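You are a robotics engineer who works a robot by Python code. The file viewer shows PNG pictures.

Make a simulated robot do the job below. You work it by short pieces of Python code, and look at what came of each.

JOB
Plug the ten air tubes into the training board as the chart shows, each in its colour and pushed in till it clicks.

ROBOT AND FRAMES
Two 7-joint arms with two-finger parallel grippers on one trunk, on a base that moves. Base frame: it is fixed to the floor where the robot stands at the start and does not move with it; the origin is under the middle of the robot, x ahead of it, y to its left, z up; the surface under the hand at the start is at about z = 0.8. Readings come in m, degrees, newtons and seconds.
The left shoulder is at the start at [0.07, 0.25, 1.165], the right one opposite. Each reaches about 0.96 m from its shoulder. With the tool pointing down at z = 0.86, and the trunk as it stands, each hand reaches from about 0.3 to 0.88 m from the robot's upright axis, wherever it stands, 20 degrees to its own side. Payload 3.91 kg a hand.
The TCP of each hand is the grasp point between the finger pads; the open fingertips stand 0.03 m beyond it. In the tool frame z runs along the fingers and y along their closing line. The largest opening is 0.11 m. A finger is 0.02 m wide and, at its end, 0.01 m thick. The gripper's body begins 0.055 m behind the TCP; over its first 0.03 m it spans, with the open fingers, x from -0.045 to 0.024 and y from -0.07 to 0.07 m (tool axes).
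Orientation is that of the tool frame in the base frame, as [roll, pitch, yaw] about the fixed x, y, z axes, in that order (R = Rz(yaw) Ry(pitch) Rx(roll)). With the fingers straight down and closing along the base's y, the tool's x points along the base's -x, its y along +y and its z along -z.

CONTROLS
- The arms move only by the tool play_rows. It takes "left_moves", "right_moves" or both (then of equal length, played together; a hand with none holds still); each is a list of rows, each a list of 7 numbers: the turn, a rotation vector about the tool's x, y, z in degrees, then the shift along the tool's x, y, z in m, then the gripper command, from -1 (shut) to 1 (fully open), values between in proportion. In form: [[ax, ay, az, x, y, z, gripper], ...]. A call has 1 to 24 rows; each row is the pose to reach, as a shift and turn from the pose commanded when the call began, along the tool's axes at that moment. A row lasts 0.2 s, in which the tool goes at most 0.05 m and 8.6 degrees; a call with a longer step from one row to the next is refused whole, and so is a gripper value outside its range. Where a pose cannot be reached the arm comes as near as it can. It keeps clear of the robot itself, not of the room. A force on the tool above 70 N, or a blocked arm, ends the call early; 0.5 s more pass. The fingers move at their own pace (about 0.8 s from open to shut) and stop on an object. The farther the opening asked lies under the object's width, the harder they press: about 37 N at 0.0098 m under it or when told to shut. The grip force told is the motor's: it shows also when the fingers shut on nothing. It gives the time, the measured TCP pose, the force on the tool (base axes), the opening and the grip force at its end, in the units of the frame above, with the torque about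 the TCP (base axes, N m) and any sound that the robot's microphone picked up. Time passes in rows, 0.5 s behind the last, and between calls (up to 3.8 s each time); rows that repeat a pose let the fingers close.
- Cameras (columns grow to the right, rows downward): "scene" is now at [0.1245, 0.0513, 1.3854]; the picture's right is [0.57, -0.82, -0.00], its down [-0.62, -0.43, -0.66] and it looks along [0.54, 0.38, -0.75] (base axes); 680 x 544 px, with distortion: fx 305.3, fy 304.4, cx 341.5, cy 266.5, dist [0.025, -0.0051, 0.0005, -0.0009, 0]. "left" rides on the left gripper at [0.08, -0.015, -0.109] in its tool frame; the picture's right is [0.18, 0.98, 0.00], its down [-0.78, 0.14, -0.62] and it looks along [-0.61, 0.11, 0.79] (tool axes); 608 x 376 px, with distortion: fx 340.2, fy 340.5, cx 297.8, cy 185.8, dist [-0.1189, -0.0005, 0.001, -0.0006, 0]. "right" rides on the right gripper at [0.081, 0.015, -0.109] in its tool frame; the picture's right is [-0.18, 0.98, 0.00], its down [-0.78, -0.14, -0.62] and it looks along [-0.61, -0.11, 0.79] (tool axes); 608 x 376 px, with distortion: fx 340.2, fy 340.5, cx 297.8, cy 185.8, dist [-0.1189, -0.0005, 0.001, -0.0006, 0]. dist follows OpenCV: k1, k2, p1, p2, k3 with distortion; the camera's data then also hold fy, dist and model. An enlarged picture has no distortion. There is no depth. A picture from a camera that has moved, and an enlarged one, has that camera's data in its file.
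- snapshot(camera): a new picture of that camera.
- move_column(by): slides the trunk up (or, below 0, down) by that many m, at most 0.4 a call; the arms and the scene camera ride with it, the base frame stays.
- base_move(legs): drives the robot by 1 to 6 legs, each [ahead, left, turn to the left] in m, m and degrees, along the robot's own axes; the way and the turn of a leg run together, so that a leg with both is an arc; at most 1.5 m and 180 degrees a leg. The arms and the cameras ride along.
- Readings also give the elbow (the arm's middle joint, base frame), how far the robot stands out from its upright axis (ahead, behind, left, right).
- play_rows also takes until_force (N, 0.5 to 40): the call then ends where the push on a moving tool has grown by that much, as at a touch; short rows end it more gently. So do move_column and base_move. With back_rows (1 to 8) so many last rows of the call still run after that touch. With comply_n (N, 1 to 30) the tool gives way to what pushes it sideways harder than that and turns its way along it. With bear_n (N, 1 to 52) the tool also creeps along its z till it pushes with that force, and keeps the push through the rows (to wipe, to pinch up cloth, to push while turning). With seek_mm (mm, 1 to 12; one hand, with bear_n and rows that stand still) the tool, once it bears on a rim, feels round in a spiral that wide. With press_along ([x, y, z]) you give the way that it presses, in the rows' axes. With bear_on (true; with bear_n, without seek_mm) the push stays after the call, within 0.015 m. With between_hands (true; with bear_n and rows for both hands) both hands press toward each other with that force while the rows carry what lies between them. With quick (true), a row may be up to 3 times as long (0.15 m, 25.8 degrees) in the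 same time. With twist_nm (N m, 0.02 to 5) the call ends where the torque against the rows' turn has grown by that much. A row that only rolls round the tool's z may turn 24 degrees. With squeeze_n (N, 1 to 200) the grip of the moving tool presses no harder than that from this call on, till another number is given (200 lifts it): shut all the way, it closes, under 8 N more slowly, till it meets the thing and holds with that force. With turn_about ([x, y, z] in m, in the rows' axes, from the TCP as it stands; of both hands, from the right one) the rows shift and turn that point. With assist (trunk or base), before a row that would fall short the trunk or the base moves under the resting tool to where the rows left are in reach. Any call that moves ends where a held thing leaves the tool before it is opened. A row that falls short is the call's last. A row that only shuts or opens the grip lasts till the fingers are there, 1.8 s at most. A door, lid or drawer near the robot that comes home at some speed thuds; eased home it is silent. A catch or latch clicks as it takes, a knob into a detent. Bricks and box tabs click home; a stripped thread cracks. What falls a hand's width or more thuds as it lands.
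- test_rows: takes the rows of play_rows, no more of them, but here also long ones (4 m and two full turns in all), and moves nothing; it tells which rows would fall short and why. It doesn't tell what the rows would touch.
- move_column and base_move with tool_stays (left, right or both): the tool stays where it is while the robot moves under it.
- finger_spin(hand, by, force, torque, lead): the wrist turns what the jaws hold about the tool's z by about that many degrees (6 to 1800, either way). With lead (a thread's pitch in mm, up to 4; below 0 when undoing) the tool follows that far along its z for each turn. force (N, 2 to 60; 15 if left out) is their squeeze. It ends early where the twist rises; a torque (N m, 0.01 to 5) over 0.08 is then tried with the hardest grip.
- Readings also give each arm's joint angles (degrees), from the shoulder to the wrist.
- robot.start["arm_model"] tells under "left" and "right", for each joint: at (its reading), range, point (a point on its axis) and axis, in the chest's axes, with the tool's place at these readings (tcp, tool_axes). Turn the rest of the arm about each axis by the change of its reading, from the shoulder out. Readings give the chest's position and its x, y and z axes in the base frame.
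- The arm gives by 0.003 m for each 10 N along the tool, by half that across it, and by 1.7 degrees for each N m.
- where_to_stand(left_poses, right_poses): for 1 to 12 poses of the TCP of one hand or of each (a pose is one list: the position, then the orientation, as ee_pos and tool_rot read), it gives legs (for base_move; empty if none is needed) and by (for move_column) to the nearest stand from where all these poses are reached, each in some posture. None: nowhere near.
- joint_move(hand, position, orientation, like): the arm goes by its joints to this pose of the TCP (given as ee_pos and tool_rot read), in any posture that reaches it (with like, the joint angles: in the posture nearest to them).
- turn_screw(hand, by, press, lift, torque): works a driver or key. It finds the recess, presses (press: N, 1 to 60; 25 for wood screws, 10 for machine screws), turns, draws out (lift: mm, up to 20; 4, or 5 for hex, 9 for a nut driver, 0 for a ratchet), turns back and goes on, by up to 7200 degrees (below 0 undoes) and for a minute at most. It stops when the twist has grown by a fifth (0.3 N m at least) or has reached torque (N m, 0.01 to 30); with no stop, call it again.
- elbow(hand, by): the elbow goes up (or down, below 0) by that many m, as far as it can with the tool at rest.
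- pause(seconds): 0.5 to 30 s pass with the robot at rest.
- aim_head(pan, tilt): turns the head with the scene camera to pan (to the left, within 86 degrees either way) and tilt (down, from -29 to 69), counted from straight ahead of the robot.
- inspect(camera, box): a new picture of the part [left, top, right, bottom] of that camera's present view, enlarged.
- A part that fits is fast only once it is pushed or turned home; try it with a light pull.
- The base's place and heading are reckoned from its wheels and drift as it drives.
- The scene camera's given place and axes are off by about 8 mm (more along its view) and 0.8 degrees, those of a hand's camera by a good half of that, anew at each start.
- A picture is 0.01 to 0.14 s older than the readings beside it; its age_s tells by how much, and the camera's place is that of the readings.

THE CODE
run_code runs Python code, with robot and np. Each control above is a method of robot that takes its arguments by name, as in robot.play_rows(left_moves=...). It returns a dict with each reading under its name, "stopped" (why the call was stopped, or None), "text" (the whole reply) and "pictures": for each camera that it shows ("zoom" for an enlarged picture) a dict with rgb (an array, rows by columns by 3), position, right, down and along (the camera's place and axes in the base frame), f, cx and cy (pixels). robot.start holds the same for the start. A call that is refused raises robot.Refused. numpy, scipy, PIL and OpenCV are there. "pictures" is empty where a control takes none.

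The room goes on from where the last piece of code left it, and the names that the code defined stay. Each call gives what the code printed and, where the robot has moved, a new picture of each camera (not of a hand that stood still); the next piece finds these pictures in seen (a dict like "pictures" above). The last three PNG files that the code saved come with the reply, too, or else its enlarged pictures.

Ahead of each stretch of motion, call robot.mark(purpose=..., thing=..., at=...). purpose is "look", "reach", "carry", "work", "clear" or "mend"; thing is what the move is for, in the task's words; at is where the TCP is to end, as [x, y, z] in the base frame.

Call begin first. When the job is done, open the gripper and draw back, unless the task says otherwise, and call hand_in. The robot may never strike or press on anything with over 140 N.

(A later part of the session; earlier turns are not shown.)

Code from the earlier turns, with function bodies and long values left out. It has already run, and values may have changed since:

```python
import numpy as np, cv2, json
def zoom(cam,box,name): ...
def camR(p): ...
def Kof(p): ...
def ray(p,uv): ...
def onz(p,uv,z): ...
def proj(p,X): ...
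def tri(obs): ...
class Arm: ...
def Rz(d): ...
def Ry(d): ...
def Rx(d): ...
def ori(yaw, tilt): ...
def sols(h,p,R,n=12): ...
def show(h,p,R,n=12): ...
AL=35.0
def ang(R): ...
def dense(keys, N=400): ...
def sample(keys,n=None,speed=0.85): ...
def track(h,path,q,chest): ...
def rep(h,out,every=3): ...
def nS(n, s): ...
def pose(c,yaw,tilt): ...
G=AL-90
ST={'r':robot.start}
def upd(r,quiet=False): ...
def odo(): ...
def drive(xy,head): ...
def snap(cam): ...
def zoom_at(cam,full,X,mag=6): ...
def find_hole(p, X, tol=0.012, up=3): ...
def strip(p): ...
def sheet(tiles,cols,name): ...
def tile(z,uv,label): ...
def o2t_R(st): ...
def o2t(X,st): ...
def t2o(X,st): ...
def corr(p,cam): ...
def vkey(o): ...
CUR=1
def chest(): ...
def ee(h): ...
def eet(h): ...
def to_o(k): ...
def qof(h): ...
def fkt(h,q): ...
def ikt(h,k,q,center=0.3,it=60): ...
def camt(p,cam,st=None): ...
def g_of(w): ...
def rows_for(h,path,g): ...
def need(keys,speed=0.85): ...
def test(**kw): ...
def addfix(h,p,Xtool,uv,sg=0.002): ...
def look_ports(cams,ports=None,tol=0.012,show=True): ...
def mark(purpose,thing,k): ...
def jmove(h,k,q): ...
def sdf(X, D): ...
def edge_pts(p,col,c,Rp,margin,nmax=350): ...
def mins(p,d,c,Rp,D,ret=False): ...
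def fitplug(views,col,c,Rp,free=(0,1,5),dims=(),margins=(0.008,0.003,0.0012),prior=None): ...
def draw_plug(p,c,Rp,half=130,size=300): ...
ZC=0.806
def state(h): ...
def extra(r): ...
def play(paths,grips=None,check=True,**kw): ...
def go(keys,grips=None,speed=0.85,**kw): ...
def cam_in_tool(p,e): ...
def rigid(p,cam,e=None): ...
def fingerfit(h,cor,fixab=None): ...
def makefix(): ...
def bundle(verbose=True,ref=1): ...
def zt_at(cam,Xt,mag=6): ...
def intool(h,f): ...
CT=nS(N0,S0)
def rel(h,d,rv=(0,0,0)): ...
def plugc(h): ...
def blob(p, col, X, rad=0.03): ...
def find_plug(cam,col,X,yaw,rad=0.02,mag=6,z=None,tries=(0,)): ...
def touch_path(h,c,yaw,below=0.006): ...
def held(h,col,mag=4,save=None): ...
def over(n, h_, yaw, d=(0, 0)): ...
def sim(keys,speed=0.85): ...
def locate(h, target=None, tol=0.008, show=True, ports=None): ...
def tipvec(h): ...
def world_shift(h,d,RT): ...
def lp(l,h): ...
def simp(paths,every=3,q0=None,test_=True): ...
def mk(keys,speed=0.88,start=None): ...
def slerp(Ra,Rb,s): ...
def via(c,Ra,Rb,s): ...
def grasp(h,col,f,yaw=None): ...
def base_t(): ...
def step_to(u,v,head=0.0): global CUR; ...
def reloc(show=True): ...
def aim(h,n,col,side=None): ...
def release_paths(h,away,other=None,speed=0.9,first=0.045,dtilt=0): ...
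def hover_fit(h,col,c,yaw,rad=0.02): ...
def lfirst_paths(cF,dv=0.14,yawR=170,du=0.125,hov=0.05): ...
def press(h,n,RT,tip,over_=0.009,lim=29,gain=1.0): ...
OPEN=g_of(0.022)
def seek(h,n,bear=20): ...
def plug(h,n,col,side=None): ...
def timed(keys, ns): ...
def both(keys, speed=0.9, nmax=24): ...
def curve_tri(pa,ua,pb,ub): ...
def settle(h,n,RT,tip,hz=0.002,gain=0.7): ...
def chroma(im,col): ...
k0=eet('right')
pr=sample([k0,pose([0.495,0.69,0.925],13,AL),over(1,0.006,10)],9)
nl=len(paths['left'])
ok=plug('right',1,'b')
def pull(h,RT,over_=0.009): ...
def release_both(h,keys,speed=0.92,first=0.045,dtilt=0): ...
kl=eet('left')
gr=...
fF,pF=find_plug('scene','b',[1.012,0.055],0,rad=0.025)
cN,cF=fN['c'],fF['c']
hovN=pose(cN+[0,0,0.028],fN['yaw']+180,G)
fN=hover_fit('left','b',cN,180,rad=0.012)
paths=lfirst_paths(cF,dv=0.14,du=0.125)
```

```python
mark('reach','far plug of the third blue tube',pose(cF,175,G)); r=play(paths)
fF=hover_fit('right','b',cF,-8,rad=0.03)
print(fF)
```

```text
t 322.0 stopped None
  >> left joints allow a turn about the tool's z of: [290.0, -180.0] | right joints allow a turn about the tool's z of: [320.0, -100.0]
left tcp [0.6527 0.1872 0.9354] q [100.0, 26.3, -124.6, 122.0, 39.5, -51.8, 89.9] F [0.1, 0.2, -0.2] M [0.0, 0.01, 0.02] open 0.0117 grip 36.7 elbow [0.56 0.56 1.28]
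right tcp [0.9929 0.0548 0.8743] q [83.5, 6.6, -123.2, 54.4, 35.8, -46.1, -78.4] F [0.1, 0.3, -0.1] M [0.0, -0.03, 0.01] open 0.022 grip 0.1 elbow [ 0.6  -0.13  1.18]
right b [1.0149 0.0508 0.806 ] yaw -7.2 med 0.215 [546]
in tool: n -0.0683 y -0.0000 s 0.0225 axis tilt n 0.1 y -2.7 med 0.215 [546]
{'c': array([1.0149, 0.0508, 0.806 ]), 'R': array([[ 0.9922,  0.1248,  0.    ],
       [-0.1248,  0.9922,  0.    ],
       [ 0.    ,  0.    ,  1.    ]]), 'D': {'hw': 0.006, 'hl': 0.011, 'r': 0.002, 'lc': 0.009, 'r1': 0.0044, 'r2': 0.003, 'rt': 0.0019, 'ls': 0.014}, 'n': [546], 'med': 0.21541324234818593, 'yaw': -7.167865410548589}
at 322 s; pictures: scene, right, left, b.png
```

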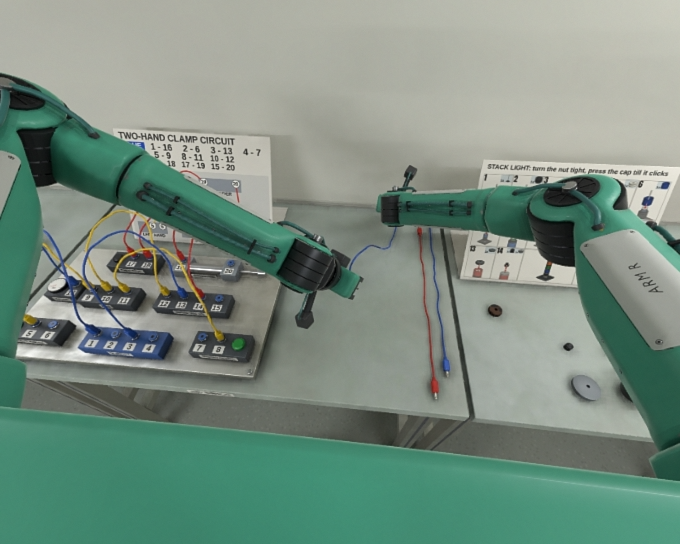

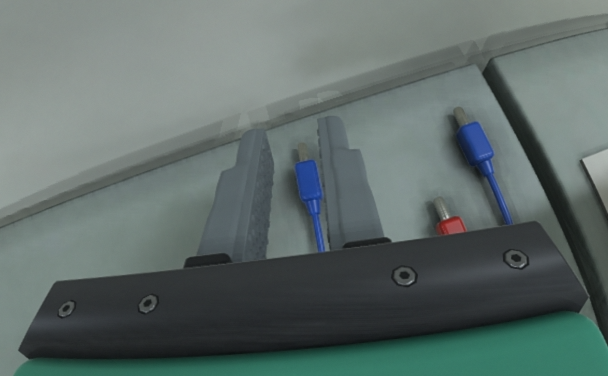

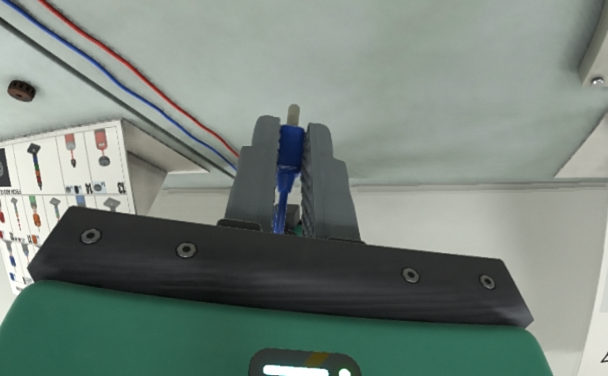

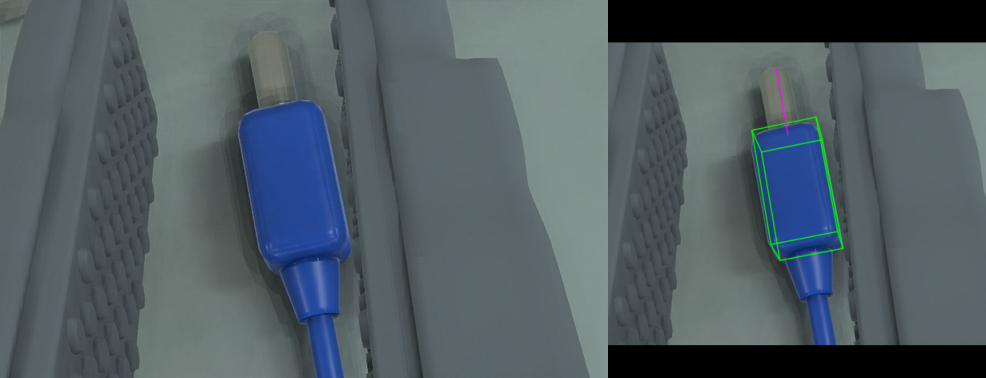

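```python
ok=grasp('right','b',fF)
print(ok, CUR)
print(plugc('left'),plugc('right'))
import inspect as _i
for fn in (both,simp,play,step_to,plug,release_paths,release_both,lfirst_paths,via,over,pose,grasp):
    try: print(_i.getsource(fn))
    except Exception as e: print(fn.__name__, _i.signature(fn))
```

```text
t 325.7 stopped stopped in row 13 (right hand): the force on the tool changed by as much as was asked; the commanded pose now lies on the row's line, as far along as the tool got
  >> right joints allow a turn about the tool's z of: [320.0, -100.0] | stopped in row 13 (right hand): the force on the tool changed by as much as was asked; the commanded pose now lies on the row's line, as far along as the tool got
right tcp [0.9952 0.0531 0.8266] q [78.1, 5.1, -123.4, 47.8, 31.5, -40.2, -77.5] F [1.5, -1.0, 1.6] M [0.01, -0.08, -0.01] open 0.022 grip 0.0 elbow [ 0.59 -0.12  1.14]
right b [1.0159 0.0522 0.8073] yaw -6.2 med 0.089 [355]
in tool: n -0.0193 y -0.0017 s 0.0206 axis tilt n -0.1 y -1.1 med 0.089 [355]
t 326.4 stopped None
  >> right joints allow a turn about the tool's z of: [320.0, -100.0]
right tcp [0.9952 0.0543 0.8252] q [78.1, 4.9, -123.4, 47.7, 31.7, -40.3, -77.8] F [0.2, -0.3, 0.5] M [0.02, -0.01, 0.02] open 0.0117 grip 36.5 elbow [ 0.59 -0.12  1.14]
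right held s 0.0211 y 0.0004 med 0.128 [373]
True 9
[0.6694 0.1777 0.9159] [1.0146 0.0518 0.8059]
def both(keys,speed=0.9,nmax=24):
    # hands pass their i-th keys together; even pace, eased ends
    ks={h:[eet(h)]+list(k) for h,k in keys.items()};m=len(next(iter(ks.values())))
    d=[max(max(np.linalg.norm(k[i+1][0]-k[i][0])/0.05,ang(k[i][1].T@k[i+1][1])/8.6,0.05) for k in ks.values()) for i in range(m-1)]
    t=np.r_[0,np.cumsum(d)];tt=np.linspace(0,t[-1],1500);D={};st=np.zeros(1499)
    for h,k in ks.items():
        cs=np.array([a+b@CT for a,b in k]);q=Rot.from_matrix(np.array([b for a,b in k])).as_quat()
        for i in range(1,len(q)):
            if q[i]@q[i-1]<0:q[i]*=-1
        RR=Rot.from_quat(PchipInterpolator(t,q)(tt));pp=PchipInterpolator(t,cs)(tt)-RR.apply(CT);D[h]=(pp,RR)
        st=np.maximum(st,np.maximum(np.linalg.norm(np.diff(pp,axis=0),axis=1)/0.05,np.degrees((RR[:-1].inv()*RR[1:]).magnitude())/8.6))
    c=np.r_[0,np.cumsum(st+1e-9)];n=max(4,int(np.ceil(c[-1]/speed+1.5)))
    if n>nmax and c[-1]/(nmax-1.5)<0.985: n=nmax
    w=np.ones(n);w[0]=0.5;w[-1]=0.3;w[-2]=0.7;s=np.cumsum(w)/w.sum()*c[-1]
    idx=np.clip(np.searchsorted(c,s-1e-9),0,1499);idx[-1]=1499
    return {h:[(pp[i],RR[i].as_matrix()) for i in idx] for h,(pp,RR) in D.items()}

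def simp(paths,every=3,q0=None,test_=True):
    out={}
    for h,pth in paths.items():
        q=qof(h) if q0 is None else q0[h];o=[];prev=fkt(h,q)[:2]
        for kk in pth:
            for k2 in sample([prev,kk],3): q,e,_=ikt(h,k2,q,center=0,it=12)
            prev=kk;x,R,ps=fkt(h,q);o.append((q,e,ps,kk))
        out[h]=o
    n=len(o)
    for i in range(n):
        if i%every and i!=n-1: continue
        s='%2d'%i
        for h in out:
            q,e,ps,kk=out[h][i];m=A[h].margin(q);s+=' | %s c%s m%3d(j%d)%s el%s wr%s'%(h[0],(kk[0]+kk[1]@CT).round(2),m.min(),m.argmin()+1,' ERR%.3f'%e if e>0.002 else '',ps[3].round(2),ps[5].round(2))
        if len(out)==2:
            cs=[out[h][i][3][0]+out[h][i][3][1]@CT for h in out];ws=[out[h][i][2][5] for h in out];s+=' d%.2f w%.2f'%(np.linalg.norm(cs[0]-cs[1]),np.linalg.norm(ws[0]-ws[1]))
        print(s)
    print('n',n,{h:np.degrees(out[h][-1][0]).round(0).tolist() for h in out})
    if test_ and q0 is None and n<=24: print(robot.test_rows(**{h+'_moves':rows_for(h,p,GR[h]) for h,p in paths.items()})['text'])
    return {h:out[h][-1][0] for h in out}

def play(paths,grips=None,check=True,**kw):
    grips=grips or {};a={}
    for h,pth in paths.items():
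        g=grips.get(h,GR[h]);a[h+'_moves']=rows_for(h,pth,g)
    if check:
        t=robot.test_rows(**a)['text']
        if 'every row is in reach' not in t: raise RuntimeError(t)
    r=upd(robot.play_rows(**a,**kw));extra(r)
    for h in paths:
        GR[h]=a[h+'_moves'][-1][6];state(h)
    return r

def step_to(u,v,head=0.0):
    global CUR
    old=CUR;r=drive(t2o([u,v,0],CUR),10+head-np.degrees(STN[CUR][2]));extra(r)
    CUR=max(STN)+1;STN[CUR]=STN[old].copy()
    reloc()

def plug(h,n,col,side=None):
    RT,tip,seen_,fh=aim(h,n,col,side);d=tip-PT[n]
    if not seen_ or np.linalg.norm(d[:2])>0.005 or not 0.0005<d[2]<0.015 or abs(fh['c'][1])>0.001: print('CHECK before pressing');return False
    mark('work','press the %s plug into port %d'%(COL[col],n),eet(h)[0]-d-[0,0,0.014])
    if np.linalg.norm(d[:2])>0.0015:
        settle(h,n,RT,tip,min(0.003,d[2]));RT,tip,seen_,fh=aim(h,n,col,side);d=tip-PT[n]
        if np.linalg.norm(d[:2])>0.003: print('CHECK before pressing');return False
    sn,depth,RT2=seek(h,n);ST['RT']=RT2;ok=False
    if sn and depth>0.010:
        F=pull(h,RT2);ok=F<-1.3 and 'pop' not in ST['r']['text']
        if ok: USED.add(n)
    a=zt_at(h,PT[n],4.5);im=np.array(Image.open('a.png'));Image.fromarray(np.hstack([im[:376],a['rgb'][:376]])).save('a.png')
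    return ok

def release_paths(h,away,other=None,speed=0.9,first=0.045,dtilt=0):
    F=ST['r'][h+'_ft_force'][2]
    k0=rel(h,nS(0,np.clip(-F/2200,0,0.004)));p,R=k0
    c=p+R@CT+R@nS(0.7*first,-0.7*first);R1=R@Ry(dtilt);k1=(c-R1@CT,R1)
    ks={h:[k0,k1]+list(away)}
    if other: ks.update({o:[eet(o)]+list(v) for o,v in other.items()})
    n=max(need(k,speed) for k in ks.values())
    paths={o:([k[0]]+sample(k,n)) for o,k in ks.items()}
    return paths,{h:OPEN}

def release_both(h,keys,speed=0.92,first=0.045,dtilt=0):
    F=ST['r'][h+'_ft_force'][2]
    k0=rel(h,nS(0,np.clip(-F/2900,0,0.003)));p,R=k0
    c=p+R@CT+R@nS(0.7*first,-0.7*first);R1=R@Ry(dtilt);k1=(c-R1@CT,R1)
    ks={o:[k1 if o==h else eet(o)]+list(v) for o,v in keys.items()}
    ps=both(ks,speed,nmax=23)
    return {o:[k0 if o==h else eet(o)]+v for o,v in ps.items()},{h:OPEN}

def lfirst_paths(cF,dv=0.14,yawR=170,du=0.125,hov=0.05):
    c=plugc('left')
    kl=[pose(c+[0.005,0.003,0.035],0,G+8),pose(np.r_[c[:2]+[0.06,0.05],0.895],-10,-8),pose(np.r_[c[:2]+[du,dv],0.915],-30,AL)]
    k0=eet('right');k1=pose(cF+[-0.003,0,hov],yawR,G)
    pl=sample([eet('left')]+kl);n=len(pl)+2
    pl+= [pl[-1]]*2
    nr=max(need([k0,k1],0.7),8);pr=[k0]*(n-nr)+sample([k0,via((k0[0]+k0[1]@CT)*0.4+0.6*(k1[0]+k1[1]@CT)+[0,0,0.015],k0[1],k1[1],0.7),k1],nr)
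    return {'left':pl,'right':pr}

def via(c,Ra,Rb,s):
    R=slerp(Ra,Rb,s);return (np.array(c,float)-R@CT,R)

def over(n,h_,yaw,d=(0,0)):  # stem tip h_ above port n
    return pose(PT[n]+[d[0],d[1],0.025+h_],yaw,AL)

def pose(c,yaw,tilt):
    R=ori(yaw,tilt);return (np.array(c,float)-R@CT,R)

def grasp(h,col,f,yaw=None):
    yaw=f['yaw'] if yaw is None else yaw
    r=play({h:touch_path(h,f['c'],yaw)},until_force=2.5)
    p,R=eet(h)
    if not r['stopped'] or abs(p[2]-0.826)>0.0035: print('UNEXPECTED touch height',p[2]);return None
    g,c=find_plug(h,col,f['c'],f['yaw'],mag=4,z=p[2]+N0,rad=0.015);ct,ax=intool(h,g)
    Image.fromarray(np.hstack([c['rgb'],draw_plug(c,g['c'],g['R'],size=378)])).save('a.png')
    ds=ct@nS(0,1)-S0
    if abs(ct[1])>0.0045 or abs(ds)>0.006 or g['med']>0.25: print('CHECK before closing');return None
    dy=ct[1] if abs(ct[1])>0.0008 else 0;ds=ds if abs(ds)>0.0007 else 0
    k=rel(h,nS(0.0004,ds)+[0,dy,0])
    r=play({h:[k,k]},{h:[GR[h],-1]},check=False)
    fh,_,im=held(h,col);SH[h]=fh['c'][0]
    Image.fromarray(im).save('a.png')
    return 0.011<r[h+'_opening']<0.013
at 326 s; pictures: scene, right, a.png
```

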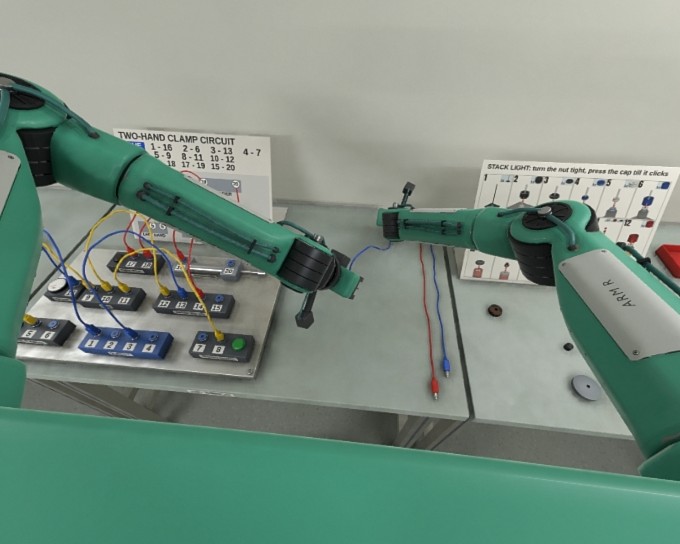

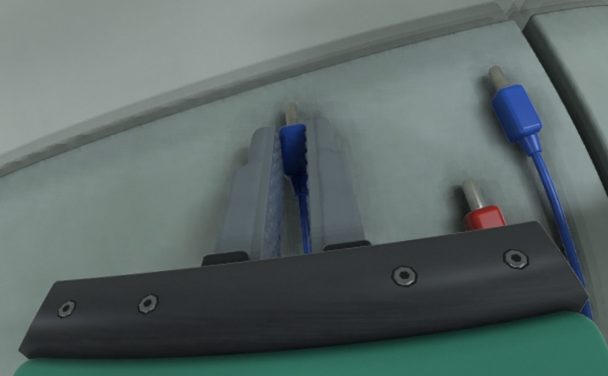

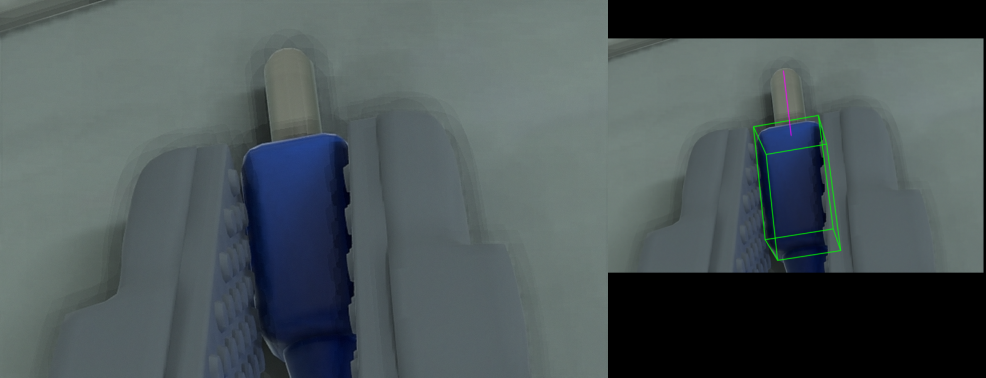

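```python
cR=plugc('right');cL=plugc('left')
keys={'right':[pose(cR+[-0.02,0,0.05],174,G+8),pose([0.87,0.04,0.97],132,-12),pose([0.74,0.04,1.06],70,18),pose([0.645,0.085,1.10],14,AL)],
      'left':[pose(cL+[0,0.006,0.012],-29,AL),pose([0.665,0.235,0.99],-22,AL),pose([0.655,0.305,1.07],-12,AL),pose([0.645,0.345,1.10],-3,AL)]}
paths=both(keys,0.95)
qq=simp(paths)
```

```text
0 | r c[1.01 0.05 0.83] m 24(j3) el[ 0.6  -0.13  1.16] wr[0.84 0.07 0.97] | l c[0.67 0.18 0.92] m 22(j4) el[0.56 0.56 1.29] wr[0.56 0.24 1.1 ] d0.37 w0.36
 3 | r c[0.95 0.05 0.91] m 30(j3) el[ 0.6  -0.17  1.23] wr[0.84 0.08 1.1 ] | l c[0.67 0.2  0.95] m 18(j4) el[0.55 0.58 1.31] wr[0.55 0.26 1.13] d0.32 w0.34
 6 | r c[0.9  0.04 0.95] m 35(j3) el[ 0.6  -0.18  1.25] wr[0.84 0.08 1.15] | l c[0.67 0.22 0.97] m 16(j4) el[0.53 0.6  1.33] wr[0.55 0.27 1.15] d0.30 w0.35
 9 | r c[0.85 0.04 0.99] m 33(j6) el[ 0.59 -0.21  1.27] wr[0.84 0.06 1.2 ] | l c[0.66 0.25 1.  ] m 13(j4) el[0.51 0.62 1.35] wr[0.54 0.29 1.18] d0.28 w0.37
12 | r c[0.8  0.04 1.02] m 34(j6) el[ 0.57 -0.26  1.28] wr[0.81 0.02 1.24] | l c[0.66 0.27 1.03] m 11(j4) el[0.49 0.64 1.36] wr[0.54 0.31 1.21] d0.27 w0.40
15 | r c[0.76 0.04 1.05] m 41(j6) el[ 0.54 -0.32  1.28] wr[ 0.76 -0.02  1.26] | l c[0.66 0.29 1.06] m  9(j4) el[0.47 0.66 1.37] wr[0.53 0.32 1.23] d0.27 w0.41
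18 | r c[0.72 0.04 1.07] m 34(j4) el[ 0.51 -0.36  1.3 ] wr[ 0.67 -0.03  1.27] | l c[0.65 0.32 1.08] m  8(j4) el[0.44 0.68 1.38] wr[0.53 0.34 1.25] d0.28 w0.40
21 | r c[0.68 0.06 1.09] m 21(j4) el[ 0.5  -0.36  1.32] wr[ 0.59 -0.    1.28] | l c[0.65 0.33 1.09] m  7(j4) el[0.43 0.69 1.39] wr[0.52 0.35 1.27] d0.27 w0.36
24 | r c[0.65 0.08 1.1 ] m 13(j4) el[ 0.52 -0.32  1.34] wr[0.53 0.05 1.28] | l c[0.65 0.34 1.1 ] m  7(j4) el[0.42 0.69 1.39] wr[0.52 0.35 1.27] d0.26 w0.30
25 | r c[0.64 0.08 1.1 ] m 13(j4) el[ 0.53 -0.31  1.34] wr[0.52 0.05 1.28] | l c[0.64 0.34 1.1 ] m  6(j4) el[0.42 0.69 1.39] wr[0.52 0.35 1.28] d0.26 w0.30
n 26 {'right': [110.0, 34.0, -102.0, 131.0, 66.0, -76.0, 88.0], 'left': [128.0, 50.0, -124.0, 137.0, 68.0, -66.0, 88.0]}
at 326 s; pictures: none, as the robot has not moved
```

```python
keys={'right':[pose(cR+[-0.02,0,0.05],174,G+8),pose([0.87,0.04,0.97],134,-14),pose([0.75,0.045,1.06],80,15),pose([0.655,0.085,1.105],36,AL-3)],
      'left':[pose(cL+[0,0.006,0.012],-29,AL),pose([0.666,0.235,0.99],-22,AL),pose([0.66,0.305,1.07],-12,AL),pose([0.652,0.345,1.105],-3,AL)]}
paths=both(keys,0.95)
qq=simp(paths,every=6)
if len(paths['left'])<=24:
    mark('carry','third blue tube to ports 6 and 2',over(6,0.006,0)); r=play(paths)
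```

```text
0 | r c[1.01 0.05 0.83] m 24(j3) el[ 0.6  -0.13  1.16] wr[0.84 0.07 0.97] | l c[0.67 0.18 0.92] m 22(j4) el[0.56 0.56 1.29] wr[0.56 0.24 1.1 ] d0.37 w0.36
 6 | r c[0.89 0.04 0.95] m 35(j3) el[ 0.59 -0.18  1.26] wr[0.84 0.08 1.16] | l c[0.67 0.22 0.98] m 16(j4) el[0.53 0.6  1.33] wr[0.55 0.27 1.15] d0.29 w0.35
12 | r c[0.8  0.04 1.03] m 33(j6) el[ 0.57 -0.26  1.28] wr[0.8  0.02 1.24] | l c[0.66 0.28 1.04] m 11(j4) el[0.48 0.65 1.37] wr[0.54 0.31 1.22] d0.27 w0.40
18 | r c[0.7  0.06 1.09] m 31(j4) el[ 0.51 -0.35  1.31] wr[ 0.65 -0.01  1.28] | l c[0.66 0.33 1.09] m  8(j4) el[0.43 0.68 1.39] wr[0.53 0.34 1.27] d0.27 w0.38
22 | r c[0.66 0.09 1.1 ] m 16(j4) el[ 0.5  -0.35  1.33] wr[0.56 0.01 1.29] | l c[0.65 0.34 1.1 ] m  8(j4) el[0.42 0.69 1.39] wr[0.52 0.35 1.28] d0.26 w0.34
n 23 {'right': [109.0, 41.0, -100.0, 127.0, 76.0, -63.0, 56.0], 'left': [129.0, 50.0, -123.0, 136.0, 69.0, -66.0, 87.0]}
every row is in reach
t 331.5 stopped None
  >> left joints allow a turn about the tool's z of: [270.0, -90.0] | right joints allow a turn about the tool's z of: [120.0, -230.0]
right tcp [0.6401 0.0753 1.1247] q [108.8, 40.9, -100.3, 127.7, 75.8, -63.2, 56.9] F [-0.5, 0.0, -1.4] M [0.02, -0.02, 0.03] open 0.0117 grip 36.9 elbow [ 0.5  -0.35  1.33]
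left tcp [0.6334 0.3457 1.124 ] q [128.2, 49.8, -122.4, 136.1, 68.4, -66.3, 87.4] F [0.1, 0.8, 0.0] M [-0.02, -0.01, -0.01] open 0.0117 grip 37.0 elbow [0.42 0.69 1.39]
at 332 s; pictures: scene, right, left
```

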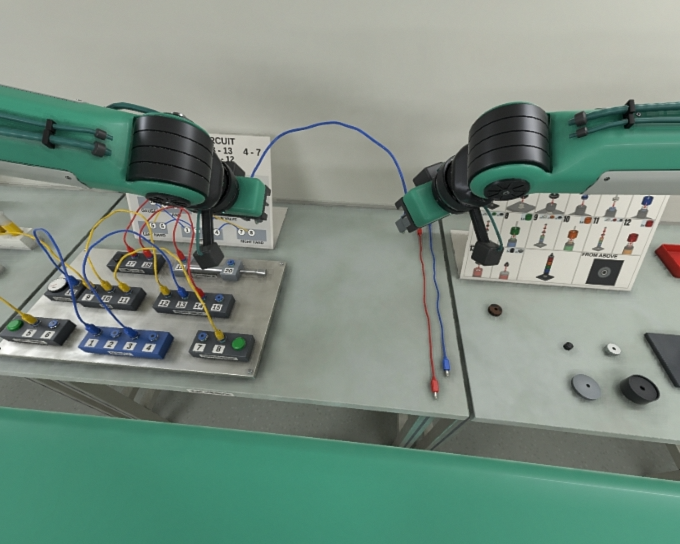

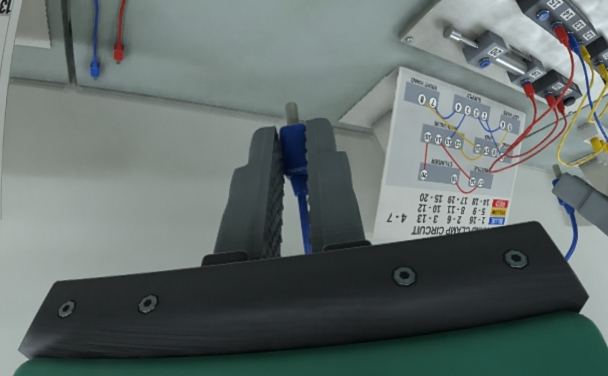

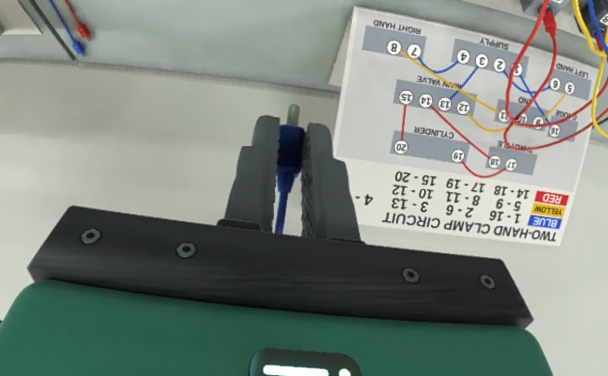

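```python
step_to(0.005,0.62)
print(plugc('left'),plugc('right'))
```

```text
t 334.9 stopped None
reloc [2, 4, 6, 7, 15, 20] drift mm [-1.  -0.1] deg 0.12 res mm 0.2 base (array([0.0028, 0.6154]), np.float64(-0.375103928015303))
[0.527  0.8091 1.1047] [0.5282 0.5492 1.1052]
at 335 s; pictures: scene, right, left, 1191_zoom.png, 1192_zoom.png, 1193_zoom.png
```

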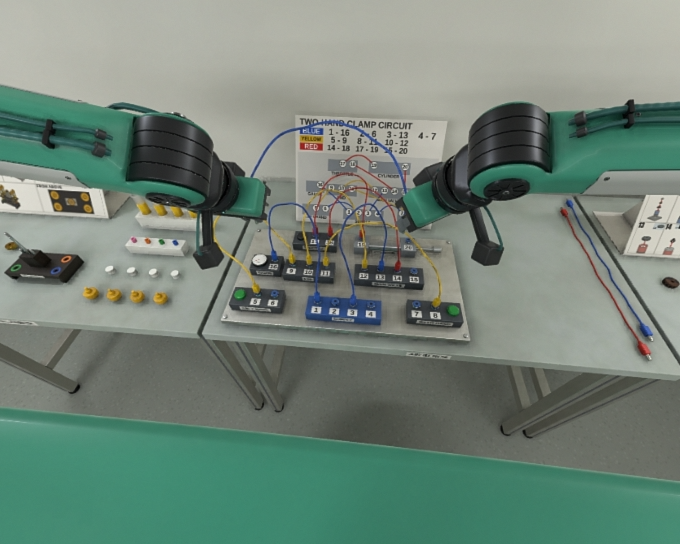

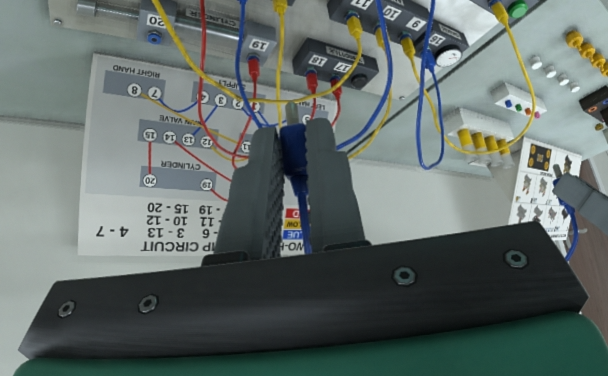

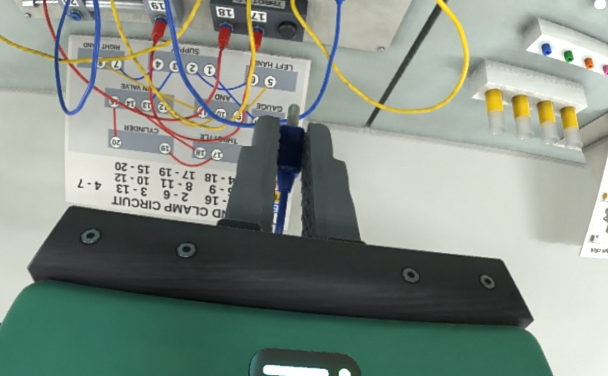

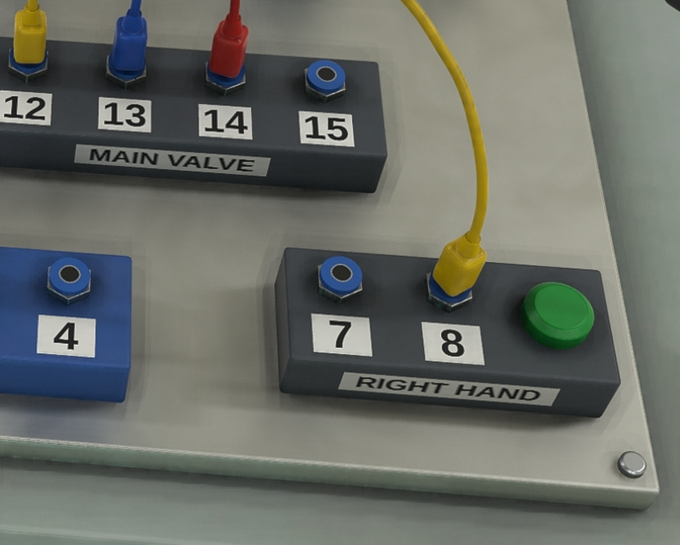

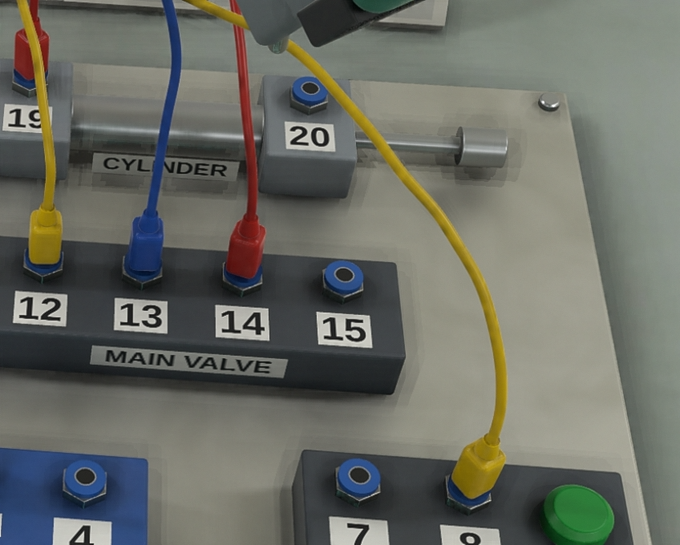

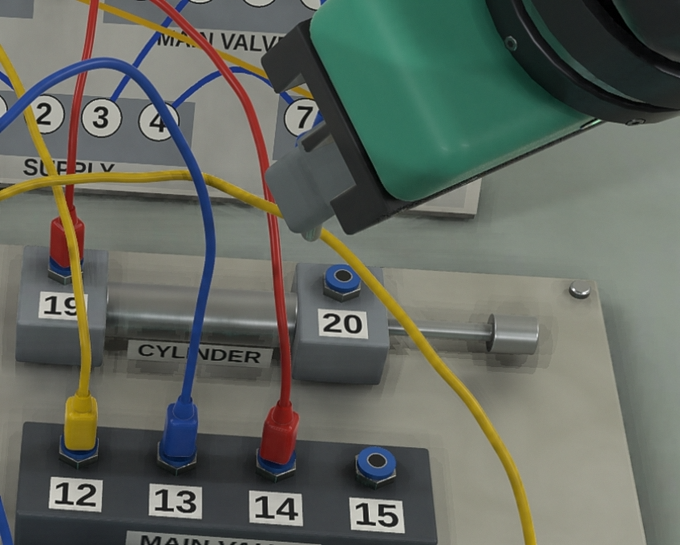

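```python
keys={'left':[pose([0.514,0.815,1.02],-2,AL),pose([0.522,0.819,0.935],0,AL),over(6,0.006,0)],
      'right':[pose([0.503,0.565,1.05],24,AL),pose([0.490,0.585,0.985],10,AL),pose([0.488,0.595,0.955],5,AL)]}
paths=both(keys,0.7)
qq=simp(paths,every=2)
mark('carry','third blue tube to port 6',over(6,0.006,0)); r=play(paths)
```

```text
0 | l c[0.52 0.81 1.09] m  7(j4) el[0.3  1.16 1.38] wr[0.39 0.82 1.26] | r c[0.52 0.55 1.09] m 15(j4) el[0.38 0.12 1.32] wr[0.42 0.48 1.27] d0.26 w0.33
 2 | l c[0.51 0.82 1.02] m  5(j4) el[0.33 1.15 1.34] wr[0.39 0.82 1.19] | r c[0.5  0.57 1.05] m 11(j4) el[0.41 0.15 1.3 ] wr[0.39 0.51 1.22] d0.25 w0.31
 4 | l c[0.52 0.82 0.95] m  9(j4) el[0.35 1.14 1.3 ] wr[0.39 0.82 1.13] | r c[0.49 0.58 1.  ] m 12(j4) el[0.44 0.2  1.26] wr[0.37 0.55 1.17] d0.24 w0.27
 6 | l c[0.53 0.82 0.89] m 14(j3) el[0.37 1.13 1.27] wr[0.4  0.82 1.07] | r c[0.49 0.59 0.96] m 15(j4) el[0.45 0.24 1.24] wr[0.36 0.58 1.14] d0.24 w0.25
 7 | l c[0.53 0.82 0.88] m 14(j3) el[0.37 1.13 1.26] wr[0.41 0.82 1.06] | r c[0.49 0.6  0.96] m 16(j4) el[0.46 0.24 1.23] wr[0.36 0.58 1.13] d0.24 w0.25
n 8 {'left': [99.0, 44.0, -133.0, 128.0, 31.0, -63.0, 108.0], 'right': [92.0, 20.0, -109.0, 128.0, 46.0, -85.0, 110.0]}
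every row is in reach
t 337.0 stopped None
  >> left joints allow a turn about the tool's z of: [290.0, -170.0] | right joints allow a turn about the tool's z of: [150.0, -320.0]
left tcp [0.5158 0.8187 0.902 ] q [92.1, 47.4, -124.7, 128.4, 30.3, -66.4, 102.5] F [-0.4, -0.1, 0.0] M [0.02, -0.01, -0.03] open 0.0117 grip 36.7 elbow [0.36 1.14 1.23]
right tcp [0.4681 0.5933 0.9738] q [91.0, 20.5, -109.1, 128.6, 44.8, -85.3, 110.1] F [0.0, -0.1, 0.3] M [-0.01, -0.01, -0.01] open 0.0117 grip 36.8 elbow [0.45 0.24 1.23]
at 337 s; pictures: scene, right, left
```

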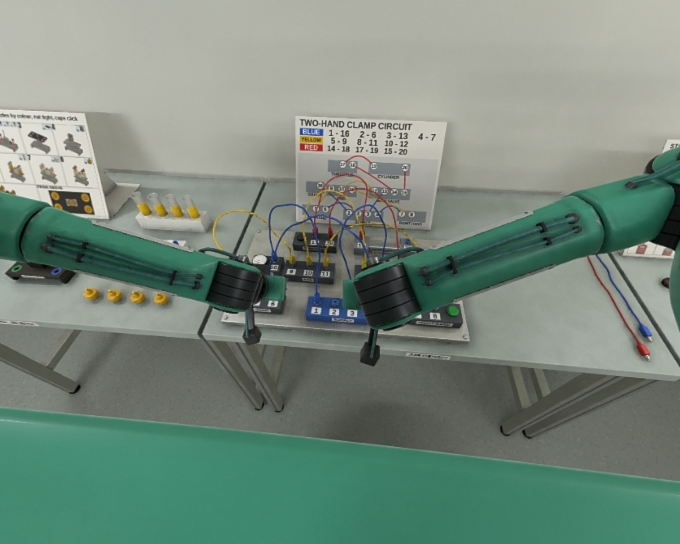

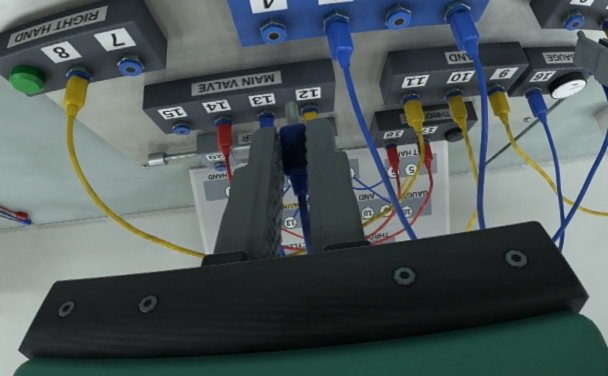

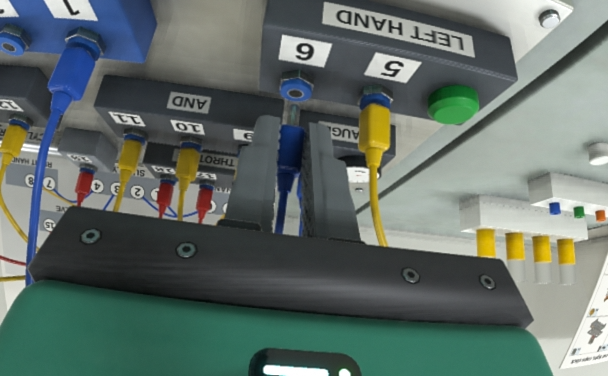

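```python
ok=plug('left',6,'b');print(ok)
```

```text
left held s 0.0191 y 0.0000 med 0.102 [383]
left ports [2, 6] dp [-0.6  1.5 -0.6] drot [0.02 0.   0.04] res 0.0
tip - port [0.8 0.3 6. ] axis [-0.0001  0.0017 -1.    ]
t 342.1 stopped stopped in row 3 (left hand): it sank and bears again, or is held from two sides; the commanded pose is now the measured one
  >> left joints allow a turn about the tool's z of: [290.0, -170.0] | the left tool went since the first touch: [-0.0013, -0.0003, -0.0067] | heard: snap | stopped in row 3 (left hand): it sank and bears again, or is held from two sides; the commanded pose is now the measured one
left tcp [0.5129 0.8194 0.881 ] q [87.8, 47.0, -124.3, 127.4, 24.2, -67.7, 105.1] F [-1.2, -1.0, 2.5] M [-0.05, 0.05, 0.04] open 0.0117 grip 37.3 elbow [0.36 1.14 1.21]
left ports [] dp [0. 0. 0.] drot [0. 0. 0.] res None
tip - port [ -0.1  -0.2 -13.6] [ 0.0349  0.0016 -0.9994]
t 342.8 stopped None
  >> left joints allow a turn about the tool's z of: [290.0, -170.0]
left tcp [0.5132 0.8195 0.8811] q [87.9, 47.1, -124.2, 127.4, 24.8, -67.5, 104.8] F [-2.0, -1.5, -6.1] M [-0.09, 0.16, -0.04] open 0.0117 grip 37.1 elbow [0.36 1.14 1.21]
pull: Fz -6.1 rose 0.0001
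True
at 343 s; pictures: scene, left, a.png
```

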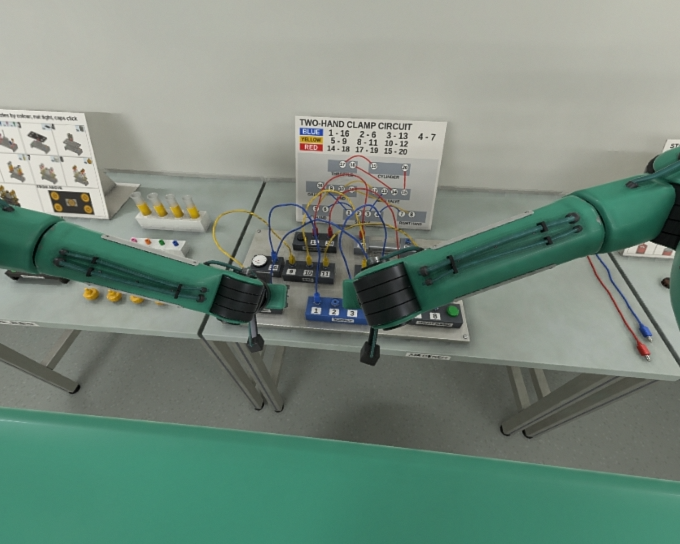

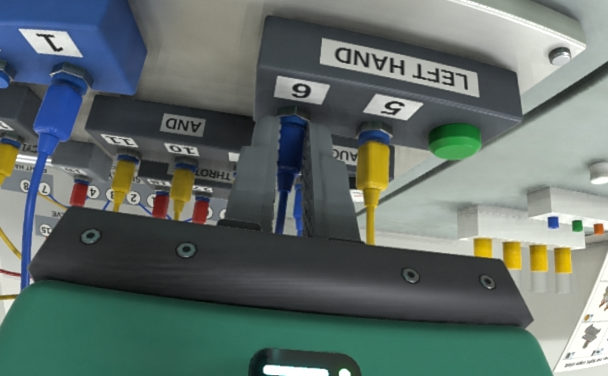

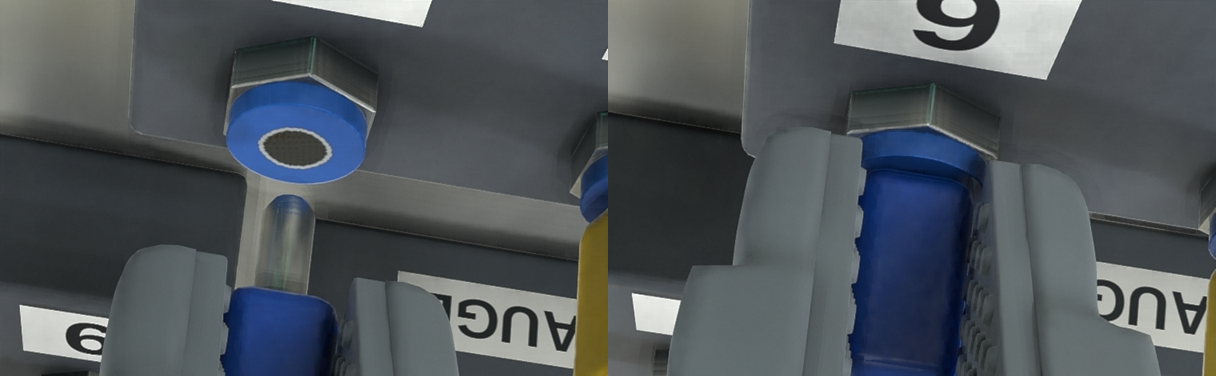

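```python
keys={'left':[pose([0.465,0.855,0.99],0,12),pose([0.44,0.865,1.07],0,-15),pose([0.43,0.865,1.125],0,-35)],
      'right':[pose([0.492,0.635,0.945],3,AL),pose([0.512,0.668,0.91],0,AL),over(2,0.006,0)]}
paths,gr=release_both('left',keys,0.85)
qq=simp(paths,every=2)
```

```text
0 | l c[0.53 0.82 0.86] m 17(j4) el[0.36 1.14 1.21] wr[0.4  0.82 1.03] | r c[0.49 0.59 0.96] m 16(j4) el[0.45 0.24 1.23] wr[0.36 0.58 1.13] d0.25 w0.26
 2 | l c[0.49 0.82 0.91] m  7(j4) el[0.34 1.16 1.23] wr[0.36 0.82 1.08] | r c[0.49 0.6  0.95] m 16(j4) el[0.46 0.24 1.23] wr[0.36 0.58 1.13] d0.23 w0.24
 4 | l c[0.47 0.84 0.96] m  7(j4) el[0.31 1.18 1.28] wr[0.39 0.84 1.16] | r c[0.49 0.62 0.95] m 19(j4) el[0.46 0.27 1.22] wr[0.36 0.61 1.12] d0.23 w0.24
 6 | l c[0.46 0.86 1.01] m 12(j4) el[0.29 1.19 1.31] wr[0.43 0.86 1.22] | r c[0.49 0.64 0.94] m 23(j4) el[0.47 0.29 1.21] wr[0.37 0.64 1.12] d0.23 w0.25
 8 | l c[0.45 0.86 1.05] m 19(j4) el[0.29 1.18 1.33] wr[0.47 0.86 1.26] | r c[0.51 0.66 0.92] m 27(j6) el[0.47 0.32 1.2 ] wr[0.38 0.66 1.1 ] d0.24 w0.28
10 | l c[0.44 0.86 1.09] m 22(j6) el[0.31 1.17 1.34] wr[0.51 0.87 1.29] | r c[0.52 0.67 0.9 ] m 29(j6) el[0.47 0.33 1.19] wr[0.39 0.67 1.08] d0.28 w0.31
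12 | l c[0.43 0.86 1.12] m 13(j6) el[0.32 1.16 1.35] wr[0.54 0.87 1.3 ] | r c[0.52 0.67 0.89] m 30(j2) el[0.47 0.33 1.18] wr[0.39 0.67 1.06] d0.32 w0.35
13 | l c[0.43 0.86 1.12] m 12(j6) el[0.32 1.15 1.35] wr[0.55 0.87 1.31] | r c[0.52 0.67 0.88] m 29(j2) el[0.47 0.33 1.18] wr[0.4  0.67 1.06] d0.32 w0.35
n 14 {'left': [117.0, 50.0, -113.0, 109.0, 134.0, -103.0, 56.0], 'right': [83.0, 7.0, -111.0, 109.0, 42.0, -84.0, 113.0]}
every row is in reach
at 343 s; pictures: scene
```

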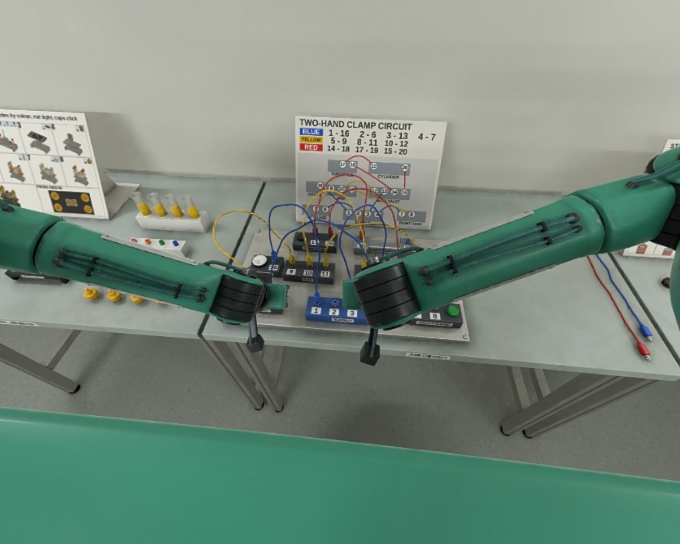

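```python
mark('carry','other end of the third blue tube to port 2',over(2,0.006,0)); r=play(paths,gr)
```

```text
t 346.8 stopped None
  >> left joints allow a turn about the tool's z of: [240.0, -130.0] | right joints allow a turn about the tool's z of: [130.0, -180.0]
left tcp [0.4406 0.8642 1.1529] q [116.9, 50.3, -112.0, 110.6, 133.8, -102.5, 58.2] F [0.4, -0.3, 1.2] M [-0.01, -0.01, -0.03] open 0.0219 grip 0.0 elbow [0.32 1.16 1.35]
right tcp [0.503 0.673 0.901] q [82.7, 7.5, -110.7, 110.0, 41.3, -84.2, 112.5] F [-0.1, -0.2, -0.4] M [0.01, 0.0, -0.02] open 0.0117 grip 37.2 elbow [0.47 0.32 1.17]
at 347 s; pictures: scene, right, left
```

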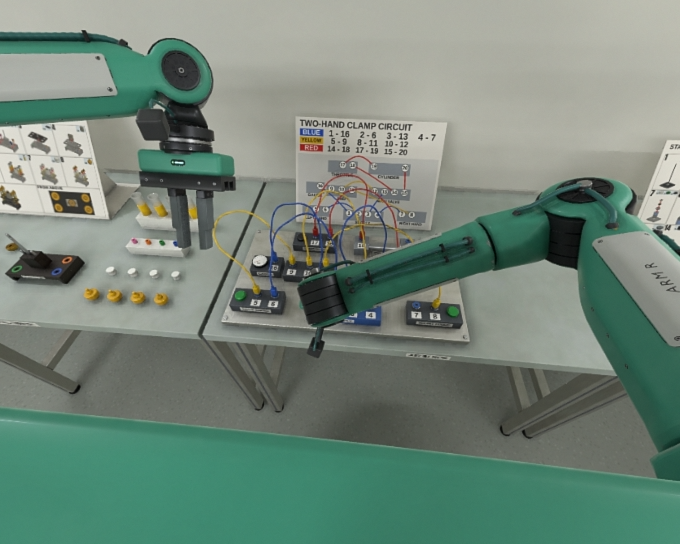

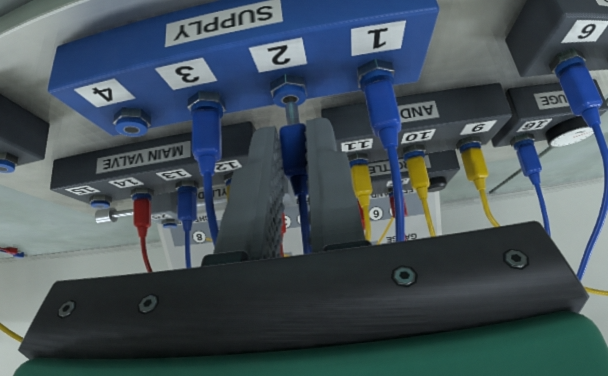

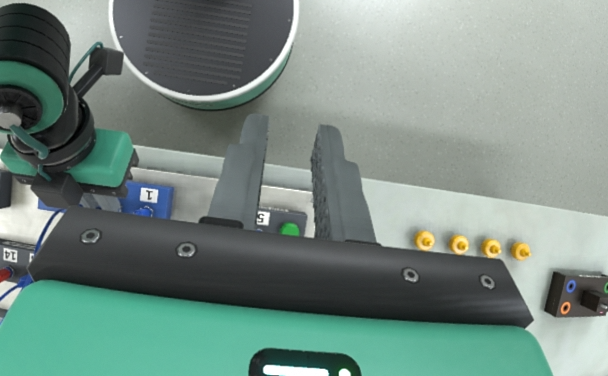

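```python
ok=plug('right',2,'b');print(ok)
```

```text
right held s 0.0213 y 0.0004 med 0.077 [382]
right ports [4, 15, 20] dp [ 0.2 -0.1 -0.8] drot [0.01 0.05 0.05] res 0.5
tip - port [-1.5  0.5  2.6] axis [-0.0026 -0.0013 -1.    ]
t 347.7 stopped None
  >> right joints allow a turn about the tool's z of: [130.0, -180.0]
right tcp [0.5054 0.6725 0.9004] q [83.3, 7.3, -111.4, 109.7, 41.7, -83.5, 112.9] F [-0.5, 0.2, -0.9] M [-0.02, -0.03, -0.01] open 0.0117 grip 36.9 elbow [0.47 0.33 1.18]
right held s 0.0214 y 0.0004 med 0.065 [380]
right ports [4, 15] dp [-1.4  0.6 -0.6] drot [0.05 0.03 0.1 ] res 0.1
tip - port [-0.8  0.8  2.2] axis [-0.0023 -0.0006 -1.    ]
t 365.5 stopped None
  >> right joints allow a turn about the tool's z of: [130.0, -180.0] | the right tool went since the first touch: [-0.0006, 0.0002, -0.003]
right tcp [0.5035 0.6733 0.8871] q [79.9, 7.7, -110.4, 108.9, 38.4, -84.9, 110.2] F [2.1, -0.1, 6.9] M [0.01, -0.23, 0.01] open 0.0117 grip 36.9 elbow [0.47 0.33 1.16]
right ports [4, 15] dp [-0.1 -0.1 -0.1] drot [0.01 0.01 0.12] res 0.1
tip - port [ -0.8   0.5 -10.4] [ 0.0092 -0.018  -0.9998]
False
at 366 s; pictures: scene, right, a.png
```

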